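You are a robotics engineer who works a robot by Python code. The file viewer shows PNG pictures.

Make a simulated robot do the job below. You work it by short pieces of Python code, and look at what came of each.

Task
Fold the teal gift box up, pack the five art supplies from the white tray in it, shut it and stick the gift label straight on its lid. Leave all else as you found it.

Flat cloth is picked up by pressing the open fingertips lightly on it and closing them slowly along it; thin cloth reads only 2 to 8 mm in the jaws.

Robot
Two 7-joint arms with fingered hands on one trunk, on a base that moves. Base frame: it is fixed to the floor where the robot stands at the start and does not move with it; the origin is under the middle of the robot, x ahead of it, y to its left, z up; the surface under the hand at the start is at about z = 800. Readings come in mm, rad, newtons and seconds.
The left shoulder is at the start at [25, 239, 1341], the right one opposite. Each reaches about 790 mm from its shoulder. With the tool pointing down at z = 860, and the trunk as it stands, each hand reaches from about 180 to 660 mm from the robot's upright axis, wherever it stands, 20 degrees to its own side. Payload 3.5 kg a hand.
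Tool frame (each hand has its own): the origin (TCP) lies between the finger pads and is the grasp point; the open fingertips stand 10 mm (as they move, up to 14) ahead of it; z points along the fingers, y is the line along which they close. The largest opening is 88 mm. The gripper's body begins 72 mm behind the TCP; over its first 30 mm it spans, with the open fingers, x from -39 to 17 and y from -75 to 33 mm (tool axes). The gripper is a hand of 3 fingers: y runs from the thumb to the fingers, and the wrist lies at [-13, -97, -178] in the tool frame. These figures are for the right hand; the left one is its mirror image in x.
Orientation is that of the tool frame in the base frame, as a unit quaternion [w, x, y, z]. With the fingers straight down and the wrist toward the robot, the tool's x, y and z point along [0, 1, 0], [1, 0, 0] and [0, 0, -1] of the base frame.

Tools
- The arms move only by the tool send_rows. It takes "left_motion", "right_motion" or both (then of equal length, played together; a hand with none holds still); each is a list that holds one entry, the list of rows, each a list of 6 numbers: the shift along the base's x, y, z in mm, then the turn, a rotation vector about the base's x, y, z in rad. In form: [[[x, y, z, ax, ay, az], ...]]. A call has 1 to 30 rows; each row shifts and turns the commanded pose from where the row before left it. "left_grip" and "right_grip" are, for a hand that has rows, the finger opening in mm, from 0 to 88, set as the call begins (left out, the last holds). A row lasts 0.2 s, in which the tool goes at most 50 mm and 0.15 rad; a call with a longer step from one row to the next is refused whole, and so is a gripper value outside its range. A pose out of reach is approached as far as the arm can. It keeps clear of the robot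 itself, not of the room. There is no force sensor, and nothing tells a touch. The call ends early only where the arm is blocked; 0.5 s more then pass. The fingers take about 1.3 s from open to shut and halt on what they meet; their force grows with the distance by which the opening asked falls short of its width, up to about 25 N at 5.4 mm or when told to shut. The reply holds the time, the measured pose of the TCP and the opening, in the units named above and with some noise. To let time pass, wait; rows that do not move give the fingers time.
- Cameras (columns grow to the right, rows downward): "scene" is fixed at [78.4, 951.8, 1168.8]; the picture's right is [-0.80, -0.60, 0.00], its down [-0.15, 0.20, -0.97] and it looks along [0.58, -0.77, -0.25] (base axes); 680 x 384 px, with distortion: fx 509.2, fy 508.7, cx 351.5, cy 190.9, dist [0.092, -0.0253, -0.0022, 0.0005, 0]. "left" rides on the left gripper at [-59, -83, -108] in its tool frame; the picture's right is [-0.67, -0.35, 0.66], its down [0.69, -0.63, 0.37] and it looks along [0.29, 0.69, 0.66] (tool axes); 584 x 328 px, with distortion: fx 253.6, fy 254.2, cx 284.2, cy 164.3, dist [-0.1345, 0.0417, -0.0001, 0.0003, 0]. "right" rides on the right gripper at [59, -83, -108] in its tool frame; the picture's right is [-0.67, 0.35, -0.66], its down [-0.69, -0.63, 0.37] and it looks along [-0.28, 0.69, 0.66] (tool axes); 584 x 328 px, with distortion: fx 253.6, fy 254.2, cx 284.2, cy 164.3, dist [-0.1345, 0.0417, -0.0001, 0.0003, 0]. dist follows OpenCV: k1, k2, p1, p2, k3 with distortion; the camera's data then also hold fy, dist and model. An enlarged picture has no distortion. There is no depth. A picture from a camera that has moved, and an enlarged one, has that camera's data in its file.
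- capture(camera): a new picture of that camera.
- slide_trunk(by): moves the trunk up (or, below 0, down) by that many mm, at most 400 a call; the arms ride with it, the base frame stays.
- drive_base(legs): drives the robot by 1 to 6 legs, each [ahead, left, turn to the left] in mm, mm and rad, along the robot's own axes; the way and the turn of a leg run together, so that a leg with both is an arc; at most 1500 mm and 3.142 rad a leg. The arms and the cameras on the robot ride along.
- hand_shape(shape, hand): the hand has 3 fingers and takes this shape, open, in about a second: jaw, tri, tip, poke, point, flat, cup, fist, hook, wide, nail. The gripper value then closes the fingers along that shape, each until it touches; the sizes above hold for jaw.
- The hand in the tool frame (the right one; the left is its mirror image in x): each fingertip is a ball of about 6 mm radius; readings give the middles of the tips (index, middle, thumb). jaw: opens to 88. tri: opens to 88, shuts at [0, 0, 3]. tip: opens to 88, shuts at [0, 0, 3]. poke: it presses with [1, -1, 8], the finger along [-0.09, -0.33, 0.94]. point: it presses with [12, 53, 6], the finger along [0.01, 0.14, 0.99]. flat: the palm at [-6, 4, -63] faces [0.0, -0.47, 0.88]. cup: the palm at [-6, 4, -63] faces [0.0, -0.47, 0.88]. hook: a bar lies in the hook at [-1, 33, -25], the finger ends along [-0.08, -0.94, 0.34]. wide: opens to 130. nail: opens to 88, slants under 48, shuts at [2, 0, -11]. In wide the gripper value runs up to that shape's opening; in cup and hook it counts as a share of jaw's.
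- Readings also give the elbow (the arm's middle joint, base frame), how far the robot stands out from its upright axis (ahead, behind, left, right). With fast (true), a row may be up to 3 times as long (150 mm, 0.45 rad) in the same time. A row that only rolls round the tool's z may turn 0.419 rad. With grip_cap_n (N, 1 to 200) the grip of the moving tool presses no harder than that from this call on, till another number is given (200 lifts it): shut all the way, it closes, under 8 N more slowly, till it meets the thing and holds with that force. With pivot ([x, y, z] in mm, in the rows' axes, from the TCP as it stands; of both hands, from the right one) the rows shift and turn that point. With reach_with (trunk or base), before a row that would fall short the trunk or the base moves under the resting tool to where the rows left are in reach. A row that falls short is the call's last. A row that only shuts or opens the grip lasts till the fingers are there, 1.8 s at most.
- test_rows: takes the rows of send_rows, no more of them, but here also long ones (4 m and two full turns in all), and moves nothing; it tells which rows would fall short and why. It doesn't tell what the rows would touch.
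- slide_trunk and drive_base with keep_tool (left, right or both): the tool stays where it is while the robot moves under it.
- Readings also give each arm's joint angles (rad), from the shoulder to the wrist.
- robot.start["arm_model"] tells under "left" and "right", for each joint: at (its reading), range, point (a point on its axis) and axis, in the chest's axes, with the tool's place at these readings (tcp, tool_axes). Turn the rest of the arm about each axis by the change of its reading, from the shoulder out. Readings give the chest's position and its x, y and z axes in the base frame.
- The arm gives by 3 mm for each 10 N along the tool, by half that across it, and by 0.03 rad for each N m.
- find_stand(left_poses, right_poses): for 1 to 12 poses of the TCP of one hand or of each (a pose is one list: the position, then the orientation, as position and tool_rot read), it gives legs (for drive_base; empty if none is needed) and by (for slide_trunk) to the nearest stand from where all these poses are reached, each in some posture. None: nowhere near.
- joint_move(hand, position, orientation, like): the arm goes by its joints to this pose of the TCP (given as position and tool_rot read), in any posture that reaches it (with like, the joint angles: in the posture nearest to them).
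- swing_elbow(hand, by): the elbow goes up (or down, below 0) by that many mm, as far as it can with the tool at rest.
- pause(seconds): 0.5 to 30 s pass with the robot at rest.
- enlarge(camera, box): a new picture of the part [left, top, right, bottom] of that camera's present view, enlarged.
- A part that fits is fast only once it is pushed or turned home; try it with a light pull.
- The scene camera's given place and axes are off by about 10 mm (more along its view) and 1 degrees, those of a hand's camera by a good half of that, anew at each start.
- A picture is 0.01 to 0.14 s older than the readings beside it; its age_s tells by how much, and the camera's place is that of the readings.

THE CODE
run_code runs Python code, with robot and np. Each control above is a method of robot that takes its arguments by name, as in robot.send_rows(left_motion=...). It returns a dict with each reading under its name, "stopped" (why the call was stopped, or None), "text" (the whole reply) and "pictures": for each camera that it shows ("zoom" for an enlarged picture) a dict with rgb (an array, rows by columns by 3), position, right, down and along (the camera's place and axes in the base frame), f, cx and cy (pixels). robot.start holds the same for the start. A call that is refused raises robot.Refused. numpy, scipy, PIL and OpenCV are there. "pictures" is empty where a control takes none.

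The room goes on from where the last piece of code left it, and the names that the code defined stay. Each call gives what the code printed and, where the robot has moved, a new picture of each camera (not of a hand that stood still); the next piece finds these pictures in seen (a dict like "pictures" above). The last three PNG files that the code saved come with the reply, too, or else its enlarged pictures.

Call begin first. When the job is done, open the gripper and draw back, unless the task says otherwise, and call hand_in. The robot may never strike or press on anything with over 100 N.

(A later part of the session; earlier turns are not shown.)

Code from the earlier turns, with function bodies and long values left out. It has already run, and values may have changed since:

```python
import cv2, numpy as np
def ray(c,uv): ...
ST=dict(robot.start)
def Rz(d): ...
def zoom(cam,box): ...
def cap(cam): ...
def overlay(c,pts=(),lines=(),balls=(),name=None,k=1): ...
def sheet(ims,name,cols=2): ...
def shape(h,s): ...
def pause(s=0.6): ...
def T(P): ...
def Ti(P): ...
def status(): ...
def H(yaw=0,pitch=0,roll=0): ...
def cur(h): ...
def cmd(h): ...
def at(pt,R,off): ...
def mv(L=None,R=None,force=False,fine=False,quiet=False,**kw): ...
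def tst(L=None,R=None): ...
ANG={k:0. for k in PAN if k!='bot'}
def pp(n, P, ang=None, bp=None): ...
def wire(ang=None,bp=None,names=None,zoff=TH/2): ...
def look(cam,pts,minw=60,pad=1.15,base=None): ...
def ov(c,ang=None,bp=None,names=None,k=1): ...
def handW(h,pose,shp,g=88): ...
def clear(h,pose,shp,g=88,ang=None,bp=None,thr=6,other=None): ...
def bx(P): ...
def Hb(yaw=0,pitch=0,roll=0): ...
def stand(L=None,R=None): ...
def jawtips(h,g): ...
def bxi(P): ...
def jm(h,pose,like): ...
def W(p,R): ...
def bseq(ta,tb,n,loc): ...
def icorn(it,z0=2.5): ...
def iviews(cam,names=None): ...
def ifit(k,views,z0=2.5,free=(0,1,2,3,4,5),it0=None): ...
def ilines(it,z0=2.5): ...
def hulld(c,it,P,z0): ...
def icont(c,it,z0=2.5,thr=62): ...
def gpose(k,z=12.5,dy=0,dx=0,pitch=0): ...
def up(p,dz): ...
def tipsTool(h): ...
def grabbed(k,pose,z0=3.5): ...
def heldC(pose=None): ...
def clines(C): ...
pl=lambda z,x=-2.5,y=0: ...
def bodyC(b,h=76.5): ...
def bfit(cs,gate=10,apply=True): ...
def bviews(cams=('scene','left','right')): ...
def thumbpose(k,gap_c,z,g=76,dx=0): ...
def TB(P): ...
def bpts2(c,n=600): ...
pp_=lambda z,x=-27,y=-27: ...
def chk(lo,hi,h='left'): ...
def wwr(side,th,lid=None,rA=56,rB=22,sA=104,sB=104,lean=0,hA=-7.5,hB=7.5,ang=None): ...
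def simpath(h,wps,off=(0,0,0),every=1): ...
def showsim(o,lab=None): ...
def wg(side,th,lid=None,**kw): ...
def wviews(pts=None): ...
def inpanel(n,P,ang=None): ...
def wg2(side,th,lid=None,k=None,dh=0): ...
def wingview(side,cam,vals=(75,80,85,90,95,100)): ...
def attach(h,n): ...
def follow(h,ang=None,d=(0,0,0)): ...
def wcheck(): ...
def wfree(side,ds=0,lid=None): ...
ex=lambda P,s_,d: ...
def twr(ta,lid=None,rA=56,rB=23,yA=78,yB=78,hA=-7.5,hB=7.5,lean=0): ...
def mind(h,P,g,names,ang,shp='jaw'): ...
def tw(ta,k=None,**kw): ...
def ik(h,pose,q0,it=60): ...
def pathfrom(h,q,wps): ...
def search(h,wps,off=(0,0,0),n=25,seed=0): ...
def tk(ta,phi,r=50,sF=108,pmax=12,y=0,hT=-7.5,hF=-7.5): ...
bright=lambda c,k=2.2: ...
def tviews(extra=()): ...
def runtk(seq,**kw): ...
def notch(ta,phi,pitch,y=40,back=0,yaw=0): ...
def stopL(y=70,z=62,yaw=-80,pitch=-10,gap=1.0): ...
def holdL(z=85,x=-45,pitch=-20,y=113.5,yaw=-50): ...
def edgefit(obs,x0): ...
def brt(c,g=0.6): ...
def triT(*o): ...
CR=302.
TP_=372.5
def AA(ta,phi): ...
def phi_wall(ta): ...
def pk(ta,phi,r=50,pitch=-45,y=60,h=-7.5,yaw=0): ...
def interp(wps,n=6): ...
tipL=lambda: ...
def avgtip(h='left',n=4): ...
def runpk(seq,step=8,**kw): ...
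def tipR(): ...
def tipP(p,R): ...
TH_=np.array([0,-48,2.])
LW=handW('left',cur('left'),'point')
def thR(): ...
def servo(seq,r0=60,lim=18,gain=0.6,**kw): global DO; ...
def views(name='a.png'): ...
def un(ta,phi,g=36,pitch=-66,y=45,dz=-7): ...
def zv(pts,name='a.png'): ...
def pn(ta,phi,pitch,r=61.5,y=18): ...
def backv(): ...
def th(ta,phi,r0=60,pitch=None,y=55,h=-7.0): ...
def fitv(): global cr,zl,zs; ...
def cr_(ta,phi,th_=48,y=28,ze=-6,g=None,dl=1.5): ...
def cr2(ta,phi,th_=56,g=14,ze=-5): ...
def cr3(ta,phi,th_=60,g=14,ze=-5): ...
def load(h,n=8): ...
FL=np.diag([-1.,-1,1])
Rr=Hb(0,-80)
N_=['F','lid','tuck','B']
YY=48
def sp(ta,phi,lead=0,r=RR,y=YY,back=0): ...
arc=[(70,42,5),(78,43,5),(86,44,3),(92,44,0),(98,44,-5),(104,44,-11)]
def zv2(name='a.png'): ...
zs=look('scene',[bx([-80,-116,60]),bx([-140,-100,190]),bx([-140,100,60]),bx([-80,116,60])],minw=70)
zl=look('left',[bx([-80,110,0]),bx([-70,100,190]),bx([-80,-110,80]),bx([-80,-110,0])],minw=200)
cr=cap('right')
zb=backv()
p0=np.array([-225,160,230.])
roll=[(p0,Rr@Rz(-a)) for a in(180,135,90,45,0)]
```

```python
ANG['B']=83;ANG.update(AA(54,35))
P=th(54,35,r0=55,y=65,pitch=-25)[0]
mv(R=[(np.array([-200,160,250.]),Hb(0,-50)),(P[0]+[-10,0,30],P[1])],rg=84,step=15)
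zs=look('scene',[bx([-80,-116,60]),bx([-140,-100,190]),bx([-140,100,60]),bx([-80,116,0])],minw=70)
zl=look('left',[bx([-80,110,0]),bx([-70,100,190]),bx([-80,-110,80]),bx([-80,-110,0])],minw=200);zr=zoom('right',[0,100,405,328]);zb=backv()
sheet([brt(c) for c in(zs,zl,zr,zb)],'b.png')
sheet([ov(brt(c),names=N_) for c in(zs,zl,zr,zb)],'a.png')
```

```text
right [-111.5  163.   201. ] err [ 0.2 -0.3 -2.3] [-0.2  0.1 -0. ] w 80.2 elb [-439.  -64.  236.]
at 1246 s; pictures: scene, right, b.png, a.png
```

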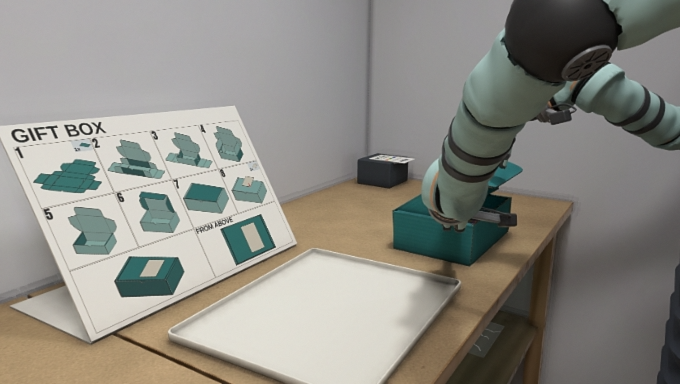

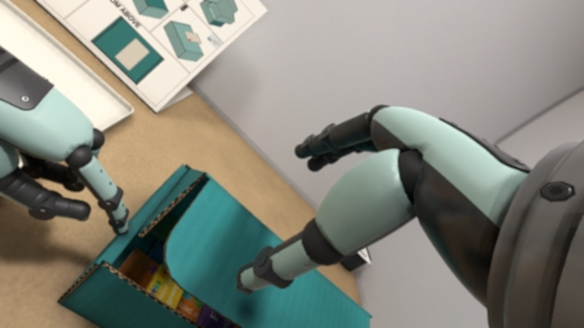

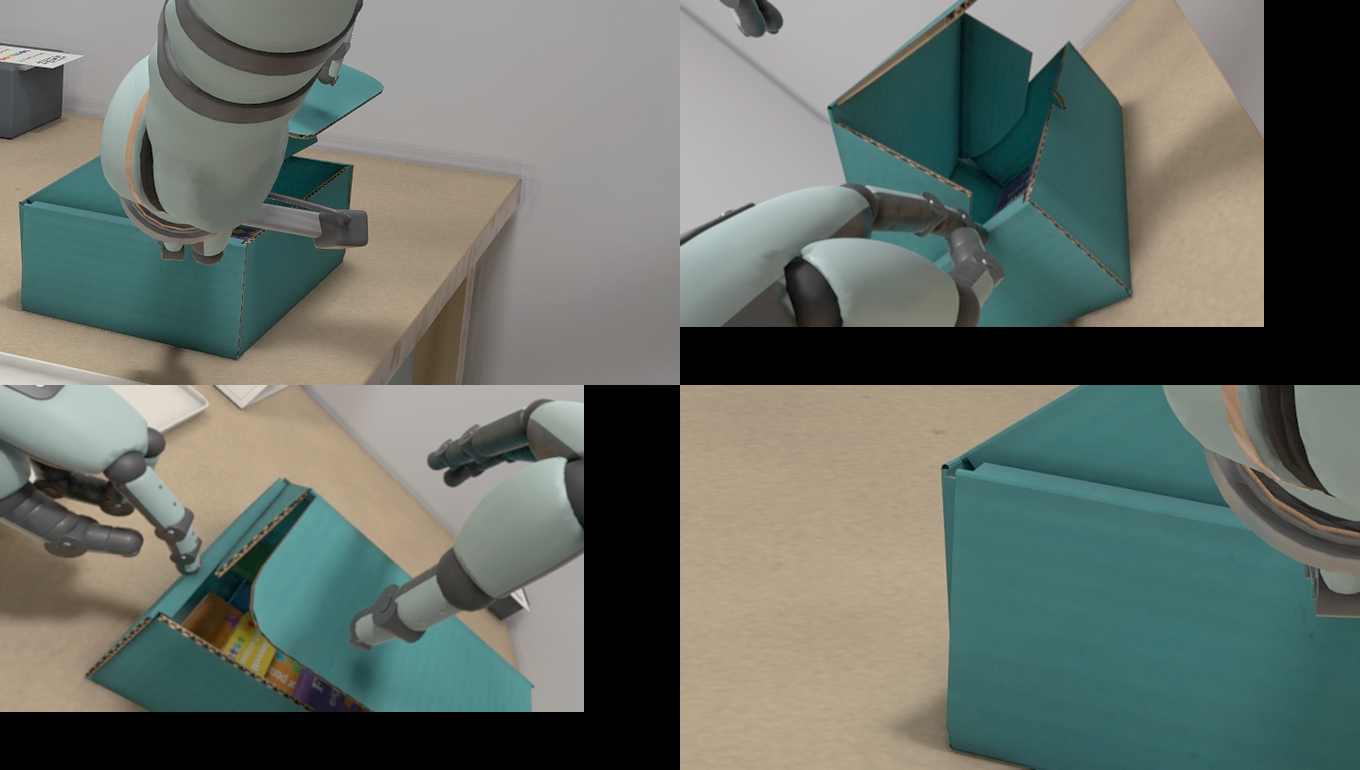

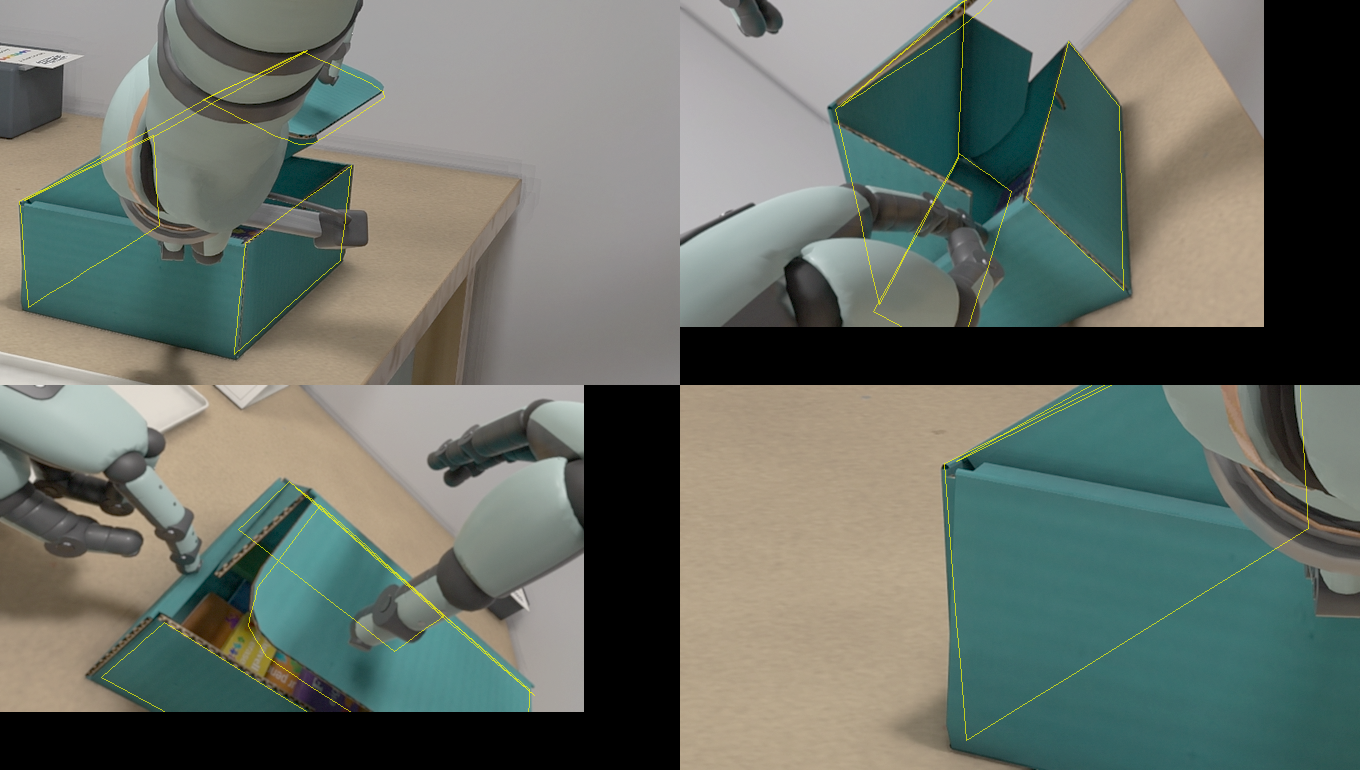

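```python
def rep(L):
    for nm,o,mod in L:
        P,r=triT(*o);print(nm,bxi(P).round(1),r,'model',bxi(mod).round(1))
rep([('Ftop',[(zs,(246,241)),(zl,(348,199)),(zr,(160,229))],pp('F',[-151,112.5,0])),
 ('Fbot',[(zs,(238,356)),(zl,(449,292)),(zr,(88,289))],pp('F',[-76,112.5,0])),
 ('FtopR',[(zs,(351,166)),(zl,(389,43))],pp('F',[-151,-112.5,0])),
 ('crease',[(zl,(152,106)),(zr,(313,107))],pp('lid',[CR,104.5,0])),
 ('tipc',[(zs,(305,136)),(zl,(283,7)),(zr,(256,232))],pp('tuck',[367.4,93,0])),
 ('hinge',[(zb,(266,81)),(zr,(285,97))],pp('B',[151.5,112,0]))])
```

```text
Ftop [-77.8 116.6  79. ] [0.9, 2.0, 1.7] model [-78.  112.5  76.5]
Fbot [-78.8 119.    4.8] [0.7, 1.1, 1.5] model [-76.  112.5   1.5]
FtopR [ -73.8 -121.5   74.1] [0.1, 0.1] model [ -78.  -112.5   76.5]
crease [-39.1 106.2 164.1] [1.3, 1.3] model [-38.1 104.5 162.8]
tipc [-102.4   92.8  145.4] [0.4, 3.6, 3.4] model [-99.9  93.  141.5]
hinge [ 80.9 115.2  76. ] [1.3, 1.3] model [ 85.2 112.   76.4]
at 1246 s; pictures: none, as the robot has not moved
```

```python
ANG['B']=83.8;ANG.update(AA(51.5,35.5))
YT=68
def tq(ta,ph,r0=56): return th(ta,ph,r0=r0,y=YT,pitch=-8-0.42*(ta-ph))
seq=[(51.5,35.5),(56,33),(62,31),(70,30),(80,30),(90,31)]
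LW=handW('left',cur('left'),'point')
for s in seq+[(98,32),(104,32),(103,26),(101,21)]:
    P,A_=tq(*s);print(s,bxi(P[0]+P[1]@TH_).round(),'tip',bxi(pp('tuck',[TP_,0,0],A_))[[0,2]].round(1),clear('right',P,'jaw',84,A_,other=LW))
mv(R=up(tq(*seq[0])[0],6),step=10,fine=True,quiet=True)
OF=np.array([0.,0,0])
mv(R=[(lambda P,i:(P[0]+np.array([0.5,0,0])*i,P[1]))(tq(*s)[0],i) for i,s in enumerate(seq)],step=9,astep=0.08);ANG.update(AA(*seq[-1]))
print(tipsTool('right')[2],(inpanel('tuck',thR())-[CR,0,0]).round(1))
vs=views()
```

```text
(51.5, 35.5) [-95.  68. 155.] tip [-106.1  144.5] thumb-tuck:0
(56, 33) [-97.  68. 143.] tip [-107.  131.] thumb-tuck:0
(62, 31) [-96.  68. 131.] tip [-105.3  117.8] thumb-tuck:0
(70, 30) [-93.  68. 122.] tip [-100.2  106.5] thumb-tuck:0
(80, 30) [-86.  68. 115.] tip [-91.5  97.8] thumb-tuck:0
(90, 31) [-78.  68. 112.] tip [-81.2  93.6] thumb-tuck:0
(98, 32) [-71.  68. 112.] tip [-72.2  91.9] thumb-tuck:0
(104, 32) [-66.  68. 110.] tip [-65.3  89.3] thumb-tuck:0
(103, 26) [-69.  68.  95.] tip [-67.   73.8] thumb-tuck:0
(101, 21) [-72.  68.  82.] tip [-68.6  61.1] thumb-F:1 thumb-tuck:0
right [-86.  165.8 139.9] err [ 1.3 -0.1 -0.2] [ 0.1 -0.1  0.2] w 80.3 elb [-431.  -77.  241.]
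[ -0.2 -50.4   1.2] [52.9 67.6 -5.3]
at 1250 s; pictures: scene, right, a.png
```

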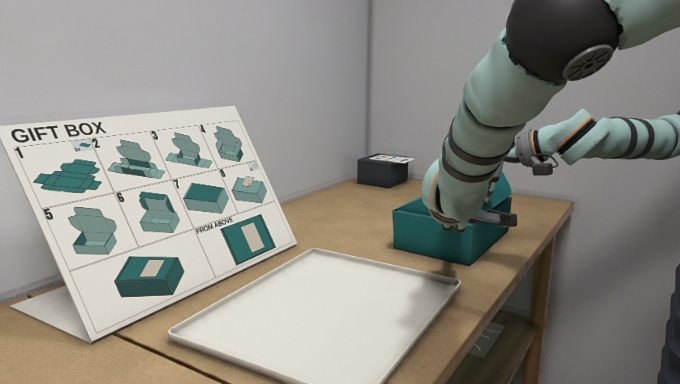

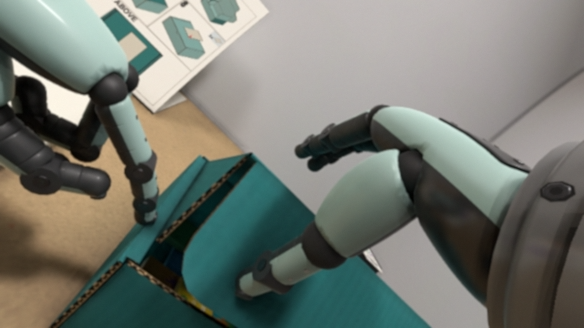

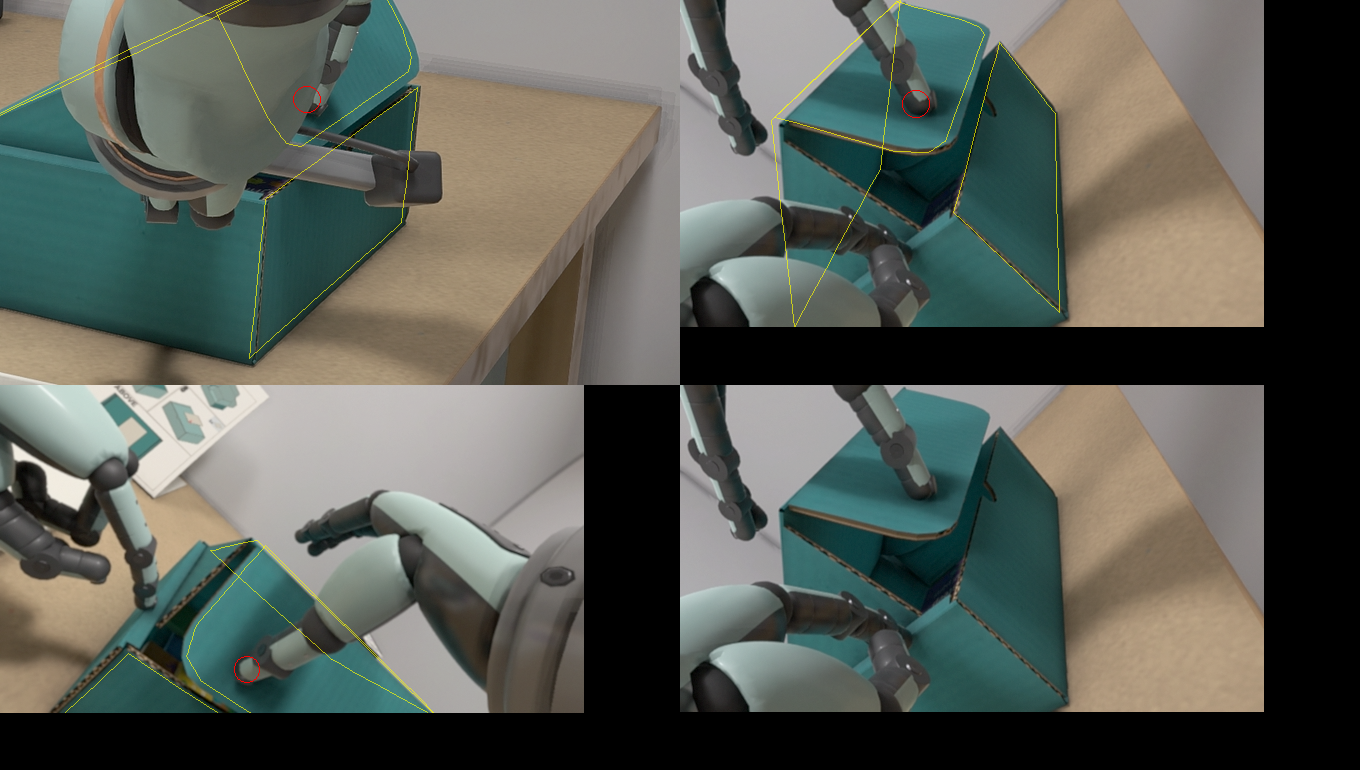

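```python
OF=np.array([3.5,0,0.])
def tq2(ta,ph):
    P=tq(ta,ph)[0];return (P[0]+OF,P[1])
mv(R=[tq2(98,31.5),tq2(104,31.5)],step=7,astep=0.08);ANG.update(AA(103,30.5))
print(tipsTool('right')[2],(inpanel('tuck',thR())-[CR,0,0]).round(1))
vs=views()
```

```text
right [-76.6 166.2 139.9] err [0.8 0.4 0.2] [-0.2 -0.1  0.3] w 78.7 elb [-427.  -80.  244.]
[ -0.4 -49.2   1. ] [47.8 67.8 -3.7]
at 1251 s; pictures: scene, right, a.png
```

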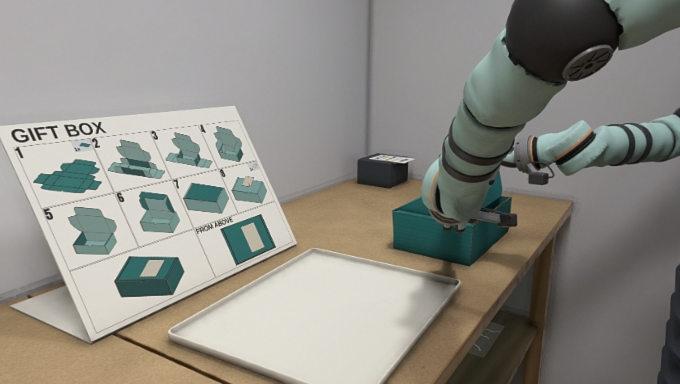

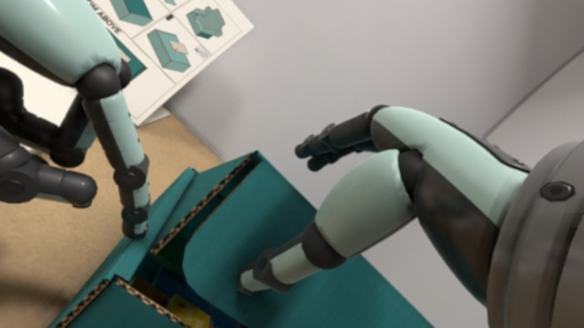

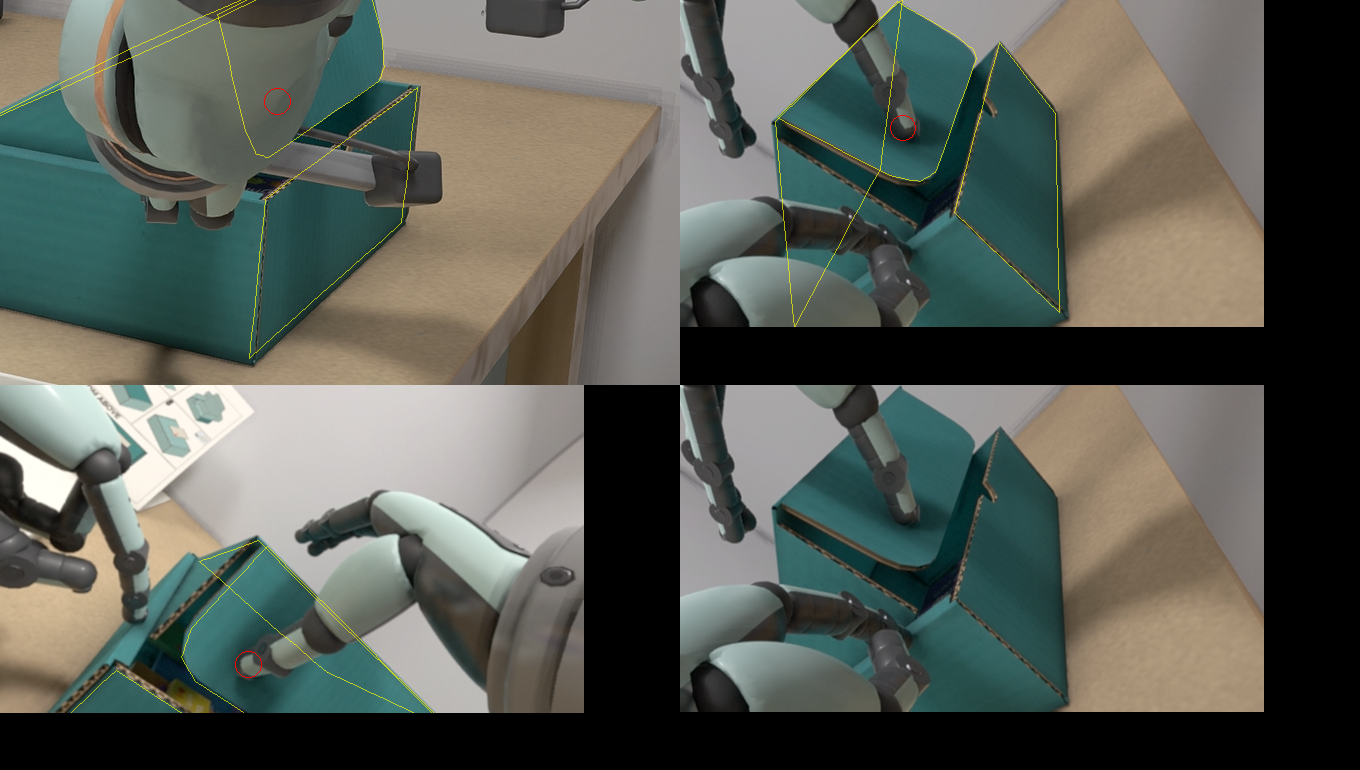

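```python
wl=[tq2(104,27),tq2(103,23)]
print([bxi(P[0]+P[1]@TH_).round() for P in wl])
mv(R=wl,step=7,astep=0.08);ANG.update(AA(102,22.5))
print(tipsTool('right')[2],(inpanel('tuck',thR())-[CR,0,0]).round(1),bxi(thR()))
vs=views()
```

```text
[array([-65.,  68.,  97.]), array([-67.,  68.,  87.])]
right [-82.8 166.2 120. ] err [ 0.2  0.3 -0.2] [-0.2 -0.   0.1] w 76.8 elb [-435.  -75.  239.]
[ -0.  -46.2   0.7] [46.6 68.3 -2.6] [-65.919  68.264  88.798]
at 1252 s; pictures: scene, right, left, a.png
```

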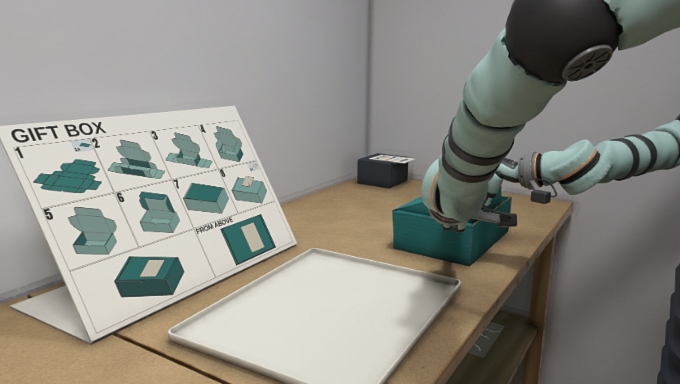

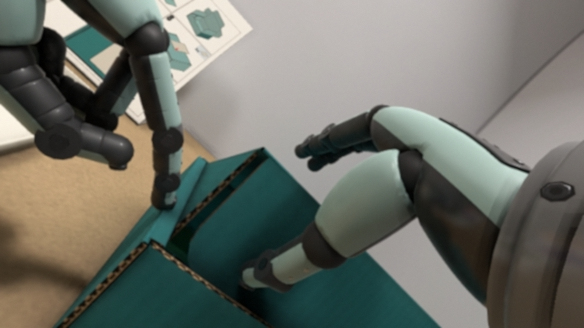

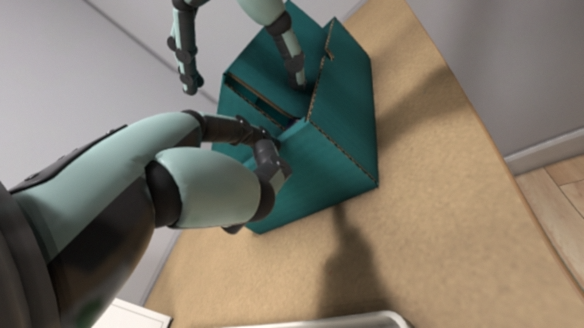

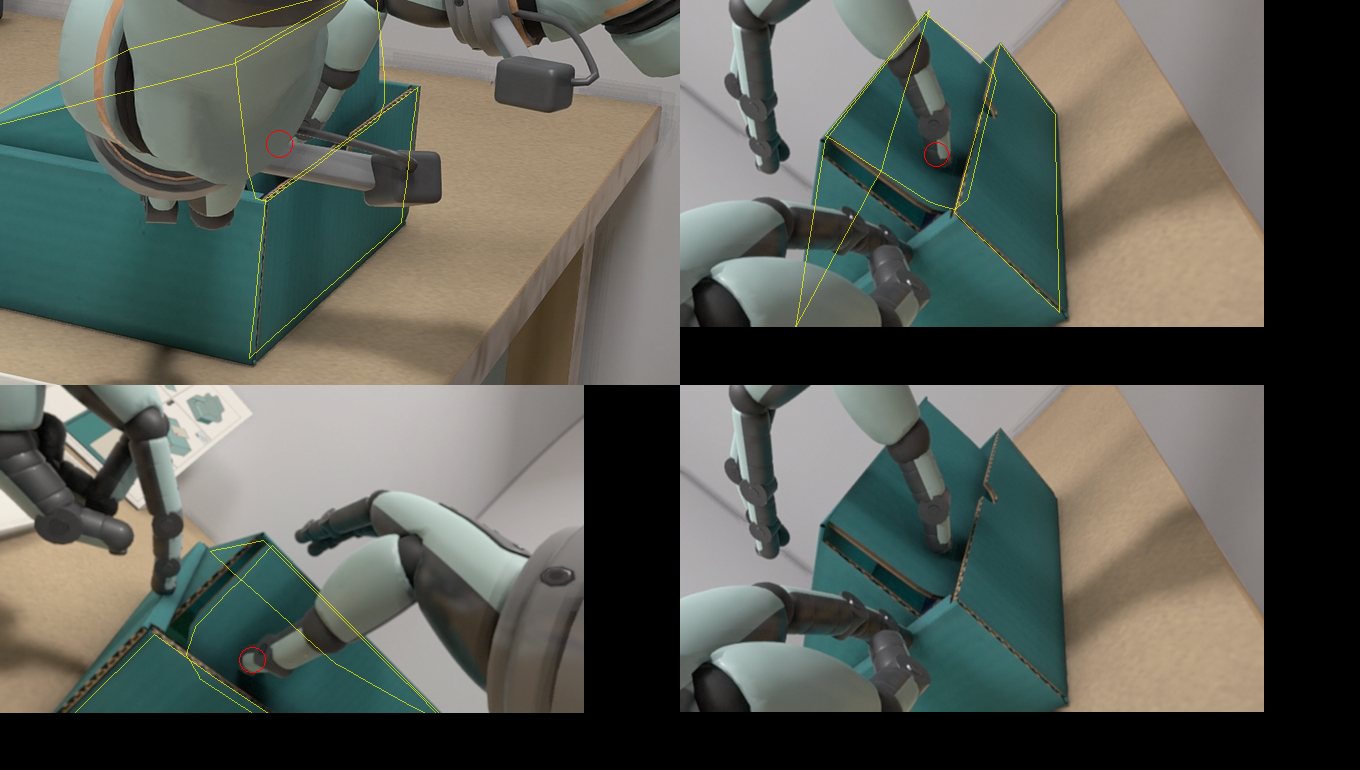

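```python
c_=cmd('right')
mv(R=[(c_[0]+[-12,0,0],c_[1]),(c_[0]+[-22,0,3],c_[1]),(c_[0]+[-32,0,25],c_[1])],step=5)
ANG.update(AA(93,22));vs=views()
```

```text
right [-114.3  166.2  146.5] err [0.7 0.3 1.3] [ 0.  -0.   0.1] w 83.6 elb [-455.  -87.  231.]
at 1257 s; pictures: scene, right, a.png
```

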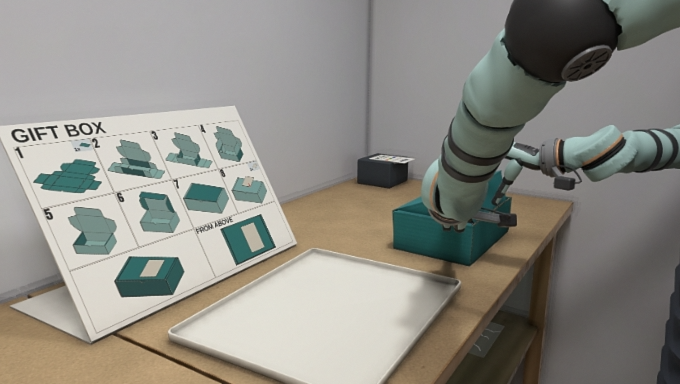

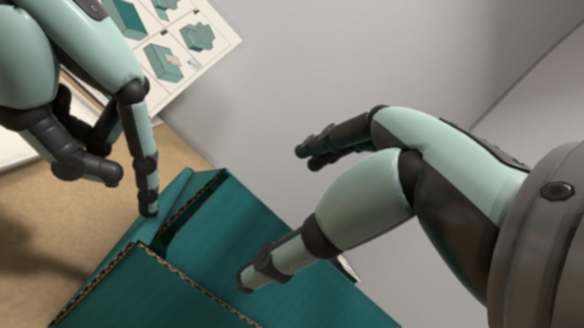

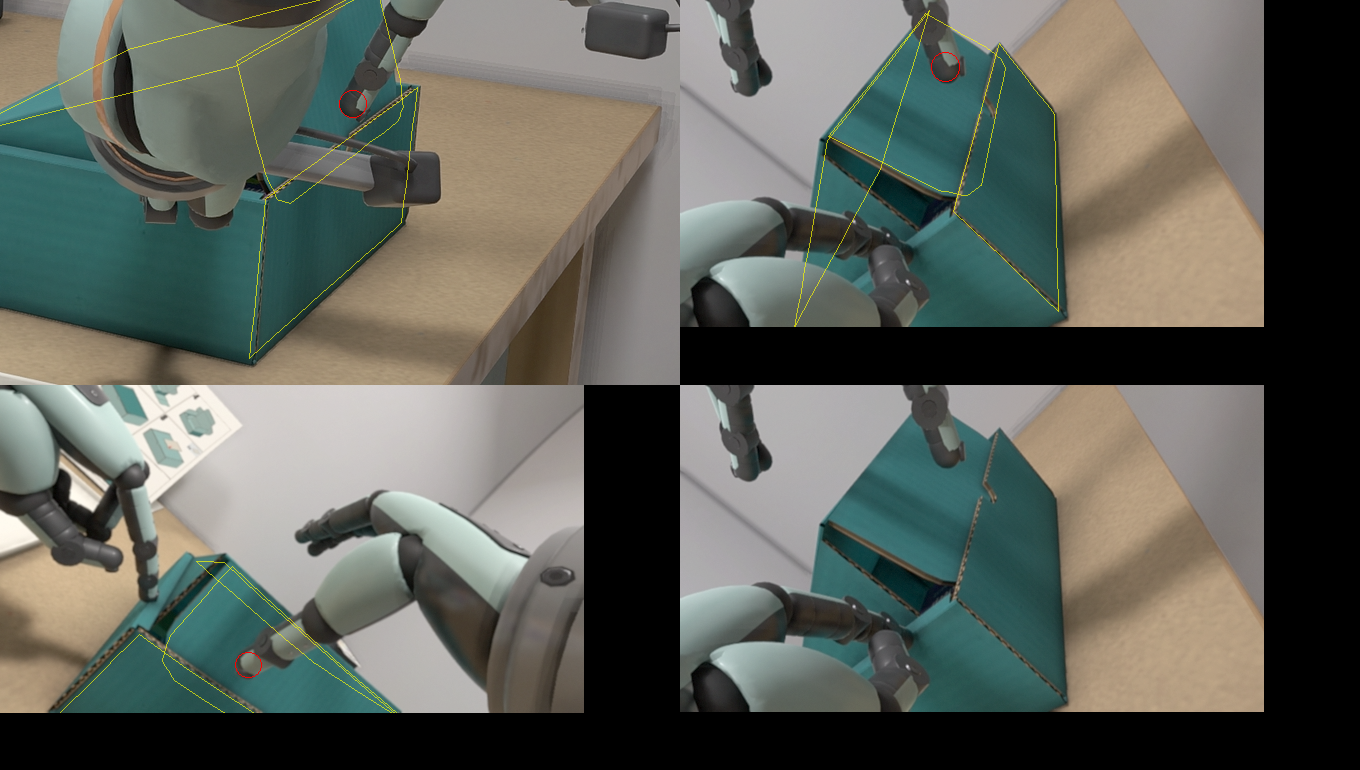

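```python
def lp(ph,s=126,y=10,pitch=-8,dz=0):
    A=AA(90,ph);P=at(pp('lid',[151.5+s,y,-1.5],A),Hb(0,pitch),[0,0,9]);return up(P,dz)
c_=cmd('right')
wl=[c_,(c_[0]+[0,0,50],c_[1]),lp(22,dz=35),lp(22,dz=8)]
print([clear('right',w,'jaw',84 if i<3 else 10,other=LW) for i,w in enumerate(interp(wl,3))])
mv(R=wl[1],quiet=True);mv(R=wl[2:],rg=10,step=15,quiet=True)
mv(R=[lp(20),lp(14),lp(8)],step=6);ANG.update(AA(88,7.5))
print(tipsTool('right'))
vs=views()
```

```text
['', '', '', '', '', '', '', '', 'thumb-lid:1 thumb-tuck:5']
right [-91.8 108.2 105.8] err [2.2 0.2 1.3] [ 0.1 -0.2  0.3] w 10.3 elb [-424.  -98.  244.]
[[  4.8  11.4   4.5]
 [ -9.7  10.9   3.3]
 [  0.4 -11.2   3.1]]
at 1262 s; pictures: scene, right, left, a.png
```

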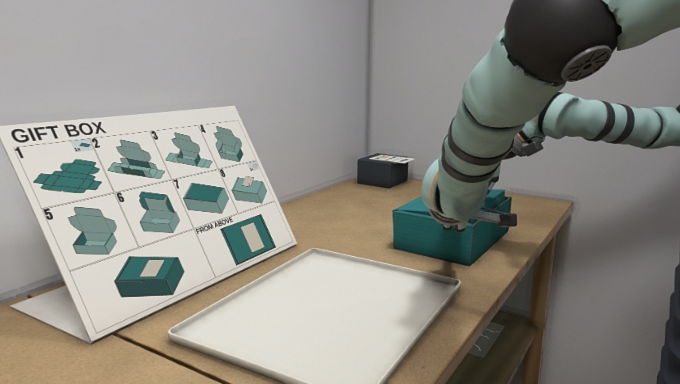

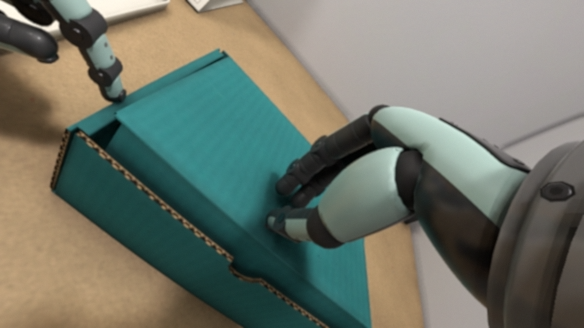

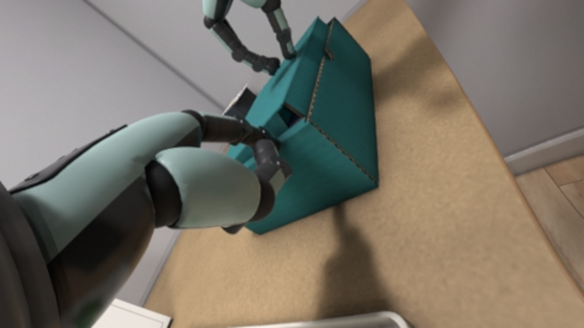

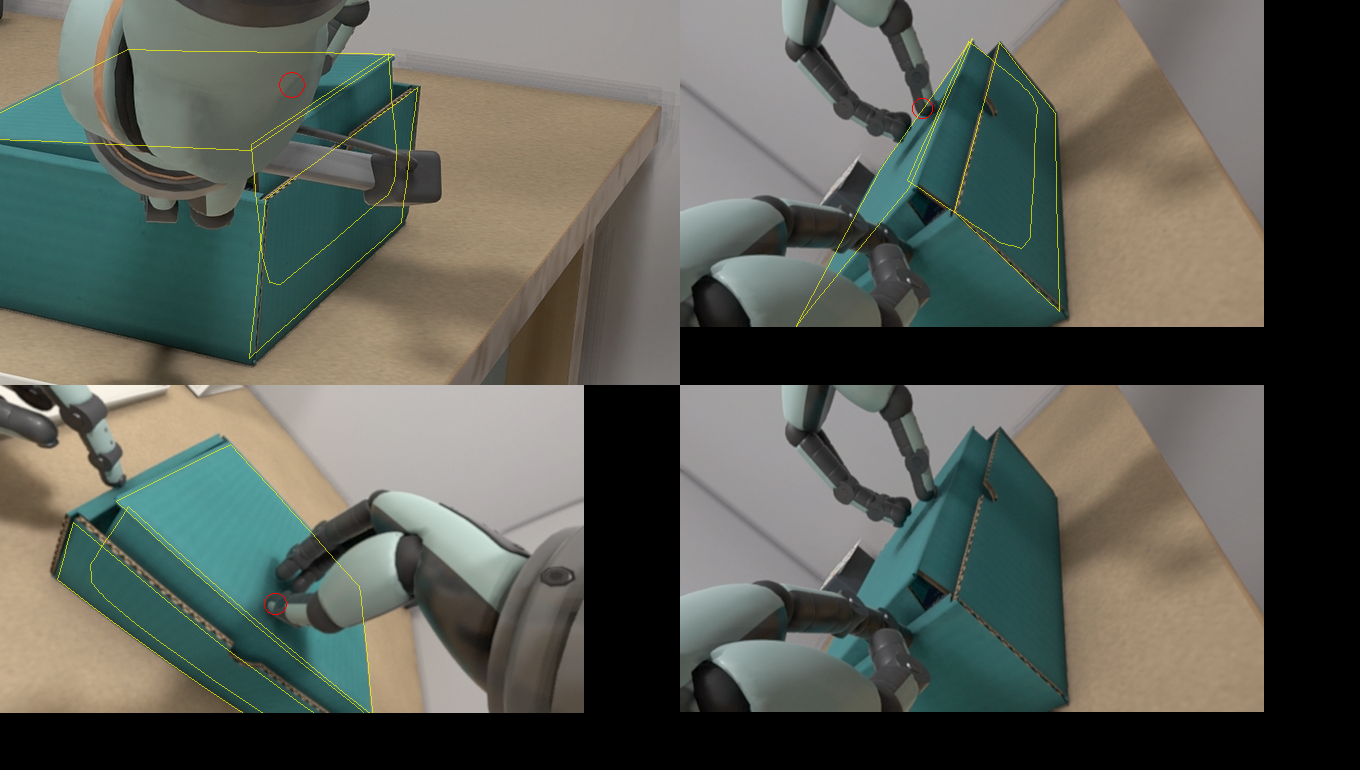

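```python
wl=[]
for ph,b in[(5,85.5),(2,87.5),(0.3,89)]:
    ANG['B']=b;wl.append(lp(ph,pitch=-2))
mv(R=wl,step=3,astep=0.04);ANG.update(AA(88,0.3))
print(tipsTool('right'),load('right',3))
vs=views();zb=backv();sheet([brt(zb),ov(brt(zb),names=N_)],'b.png')
```

```text
right [-99.4 107.   87.8] err [ 1.9 -1.2 -0.3] [ 0.  -0.2  0.1] w 9.5 elb [-421.  -89.  248.]
[[  4.8  11.4   4.5]
 [ -9.7  10.9   3.3]
 [  0.1 -12.1   2.6]] (array([ 1.6, -1.5, -0.3]), array([ 0.01, -0.19,  0.09]))
at 1265 s; pictures: scene, right, a.png, b.png
```

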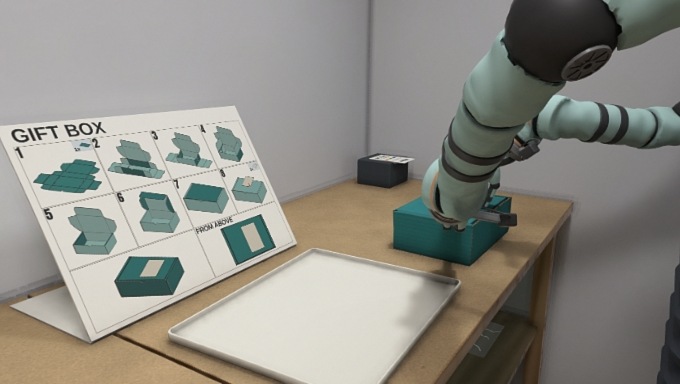

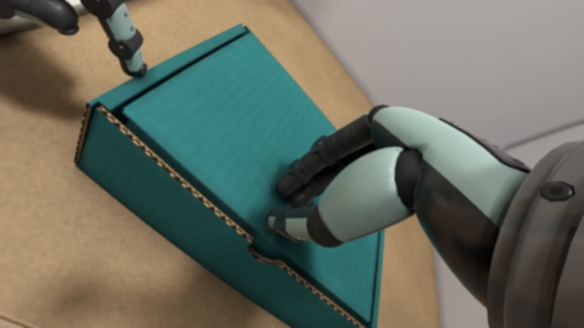

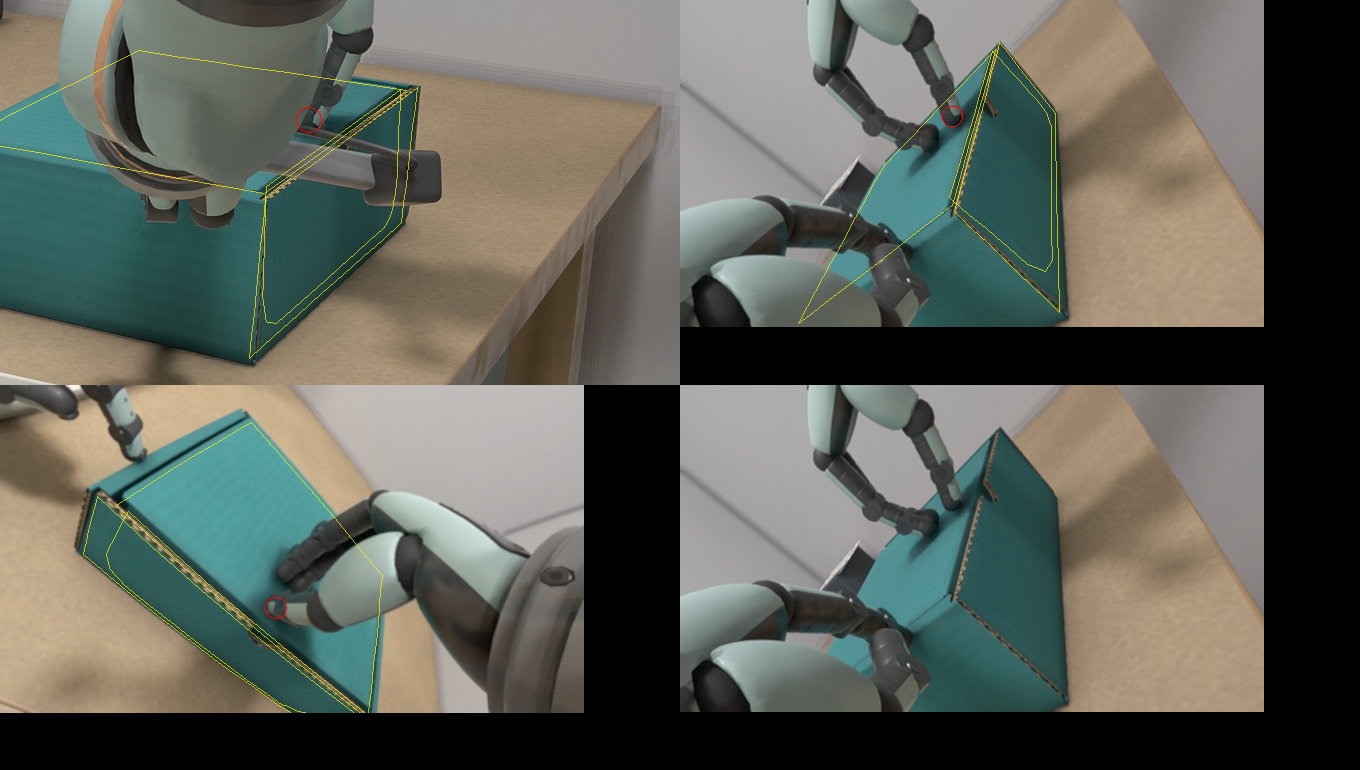

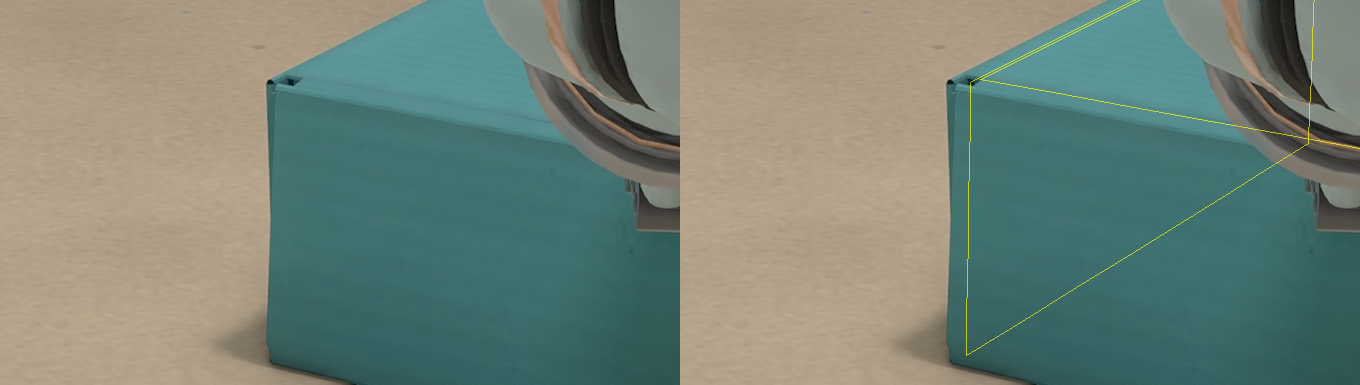

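```python
mv(R=[up(cmd('right'),12),up(cmd('right'),90)],step=10,quiet=True)
c_=cmd('left');mv(L=[up(c_,12),(c_[0]+[0,15,45],c_[1])],step=8,quiet=True)
shape('left','jaw') if False else None
mv(L=(c_[0]+[-110,60,130],c_[1]),step=20)
pause(3)
vb=bviews()
sheet([brt(c,.75) for c in vb]+[brt(backv())],'a.png')
```

```text
left [-218.5  332.6  185.3] err [ 0.4  1.2 -0.1] [0.2 0.1 0.1] w 0.0 elb [-389.  701.  458.]
at 1275 s; pictures: scene, right, left, a.png
```

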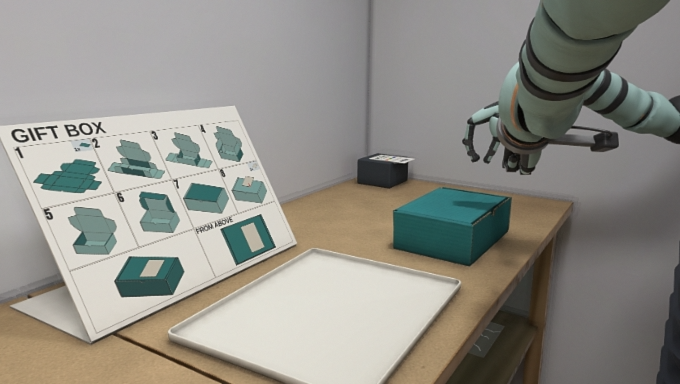

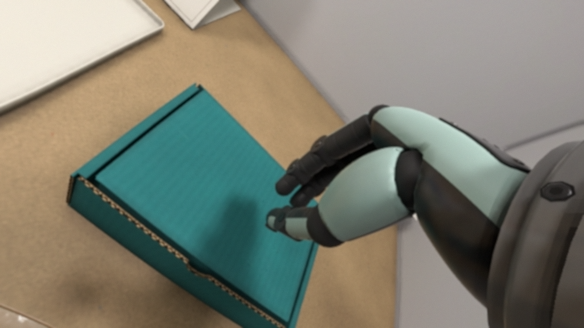

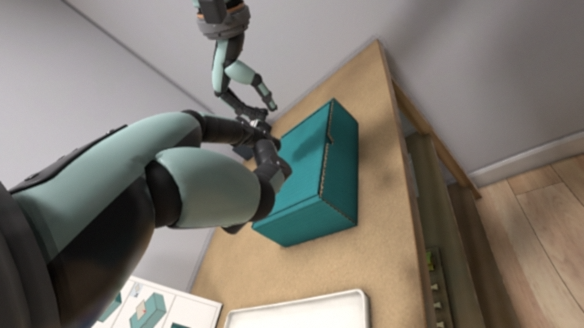

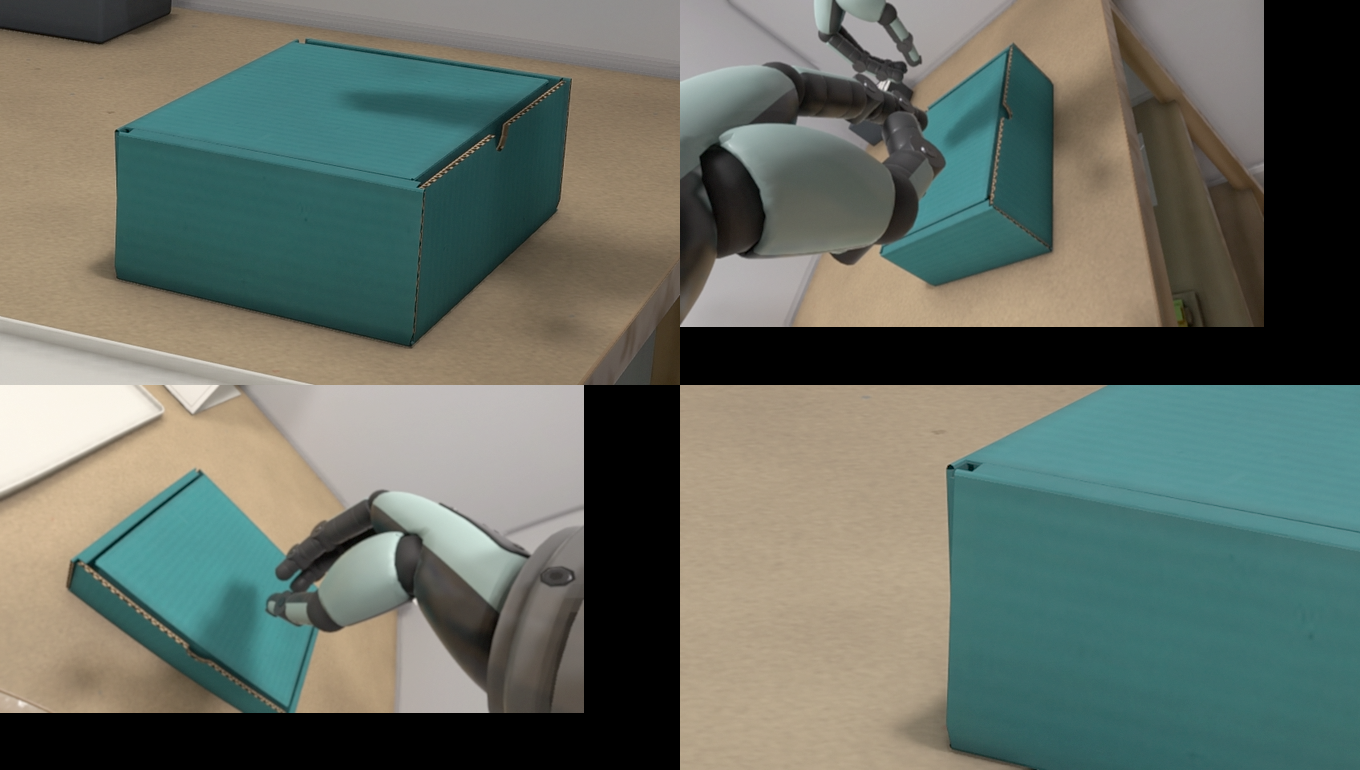

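```python
z1=zoom('scene',[215,155,305,206]);z2=zoom('scene',[185,205,305,273]);z3=zoom('scene',[345,140,430,188]);z4=zoom('scene',[100,245,200,302])
sheet([z1,z2,brt(z3,.75),z4],'a.png')
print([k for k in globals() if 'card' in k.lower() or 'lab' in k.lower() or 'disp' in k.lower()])
```

```text
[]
at 1275 s; pictures: a.png
```

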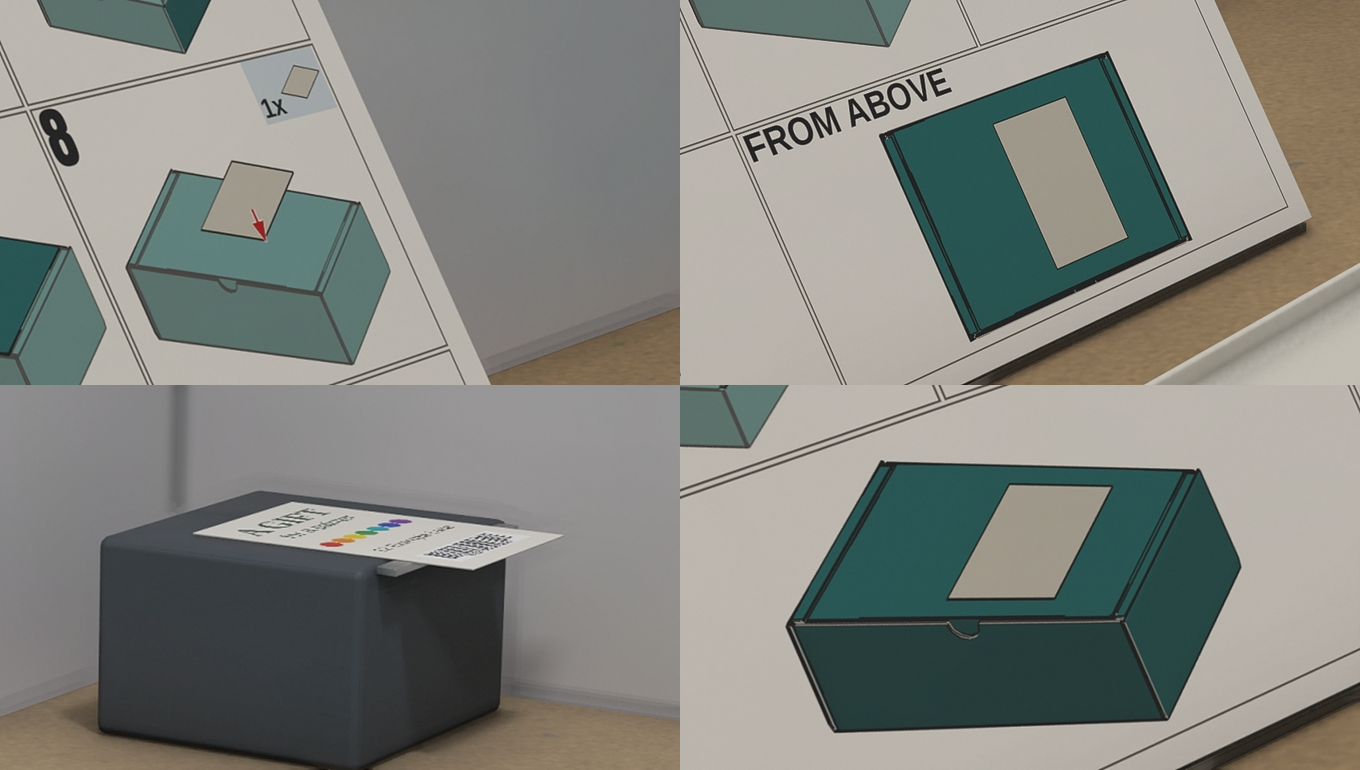

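```python
def bk(c,uv,z):
    r=ray(c,uv)[0];p=c['position'];return Ti(p+r*((T([0,0,z])[2]-p[2])/r[2]))
b0=bk(z3,(358,384),0);b1=bk(z3,(499,322),0);b2=bk(z3,(99,345),0);print(b0.round(),b1.round(),b2.round())
r=ray(z3,(358,187))[0];p=z3['position'];t=np.linalg.norm((T(b0)-p)[:2])/np.linalg.norm(r[:2]);print('top',Ti(p+r*t).round())
for z in(60,66,72): print(z,[bk(z3,uv,z).round()[:2].tolist() for uv in[(194,143),(292,116),(563,150),(470,184)]])
status();print(ST['chest position'] if 'chest position' in ST else [k for k in ST])
for nm,R in(('n55',H(0,-55)),('sup',H(0,-80)@FL),('n55y-20',H(-20,-55))):
    print(nm);stand(R=[(np.array([225,-260,66.]),R),(np.array([190,-260,120.]),R)])
print('left');stand(L=[(np.array([225,-260,66.]),H(-40,-55))])
```

```text
[ 260. -216.    0.] [ 260. -333.    0.] [ 368. -215.    0.]
top [ 261. -215.   72.]
60 [[383.0, -309.0], [379.0, -382.0], [257.0, -379.0], [257.0, -298.0]]
66 [[367.0, -282.0], [363.0, -354.0], [244.0, -350.0], [244.0, -271.0]]
72 [[351.0, -255.0], [348.0, -325.0], [231.0, -321.0], [231.0, -244.0]]
left tcpT [-218.4  332.5  185.2] elbowT [-389.  701.  458.] q [0.897, 1.206, -1.482, 2.117, 0.607, -0.18, 0.6] point 0.0
right tcpT [-98.6 107.9 179.6] elbowT [-405.  -81.  252.] q [0.438, 0.265, -0.51, 1.834, 0.593, -1.817, 1.264] jaw 9.4
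baseT [-580.  216.] out [522.0, 257.0, 557.0, 360.0] rightmost -144 chest [-601.  214.  510.] [-385.0, 70.0]
[-53.9, 98.2, 1310.2]
n55
legs: [[75.0, -75.0, 0.0]] | by: -300.0
sup
legs: [[75.0, -75.0, 0.0]] | by: -300.0
n55y-20
legs: [[75.0, 0.0, 0.0]] | by: -300.0
left
legs: [[150.0, -300.0, 0.0]] | by: -300.0
at 1275 s; pictures: scene
```

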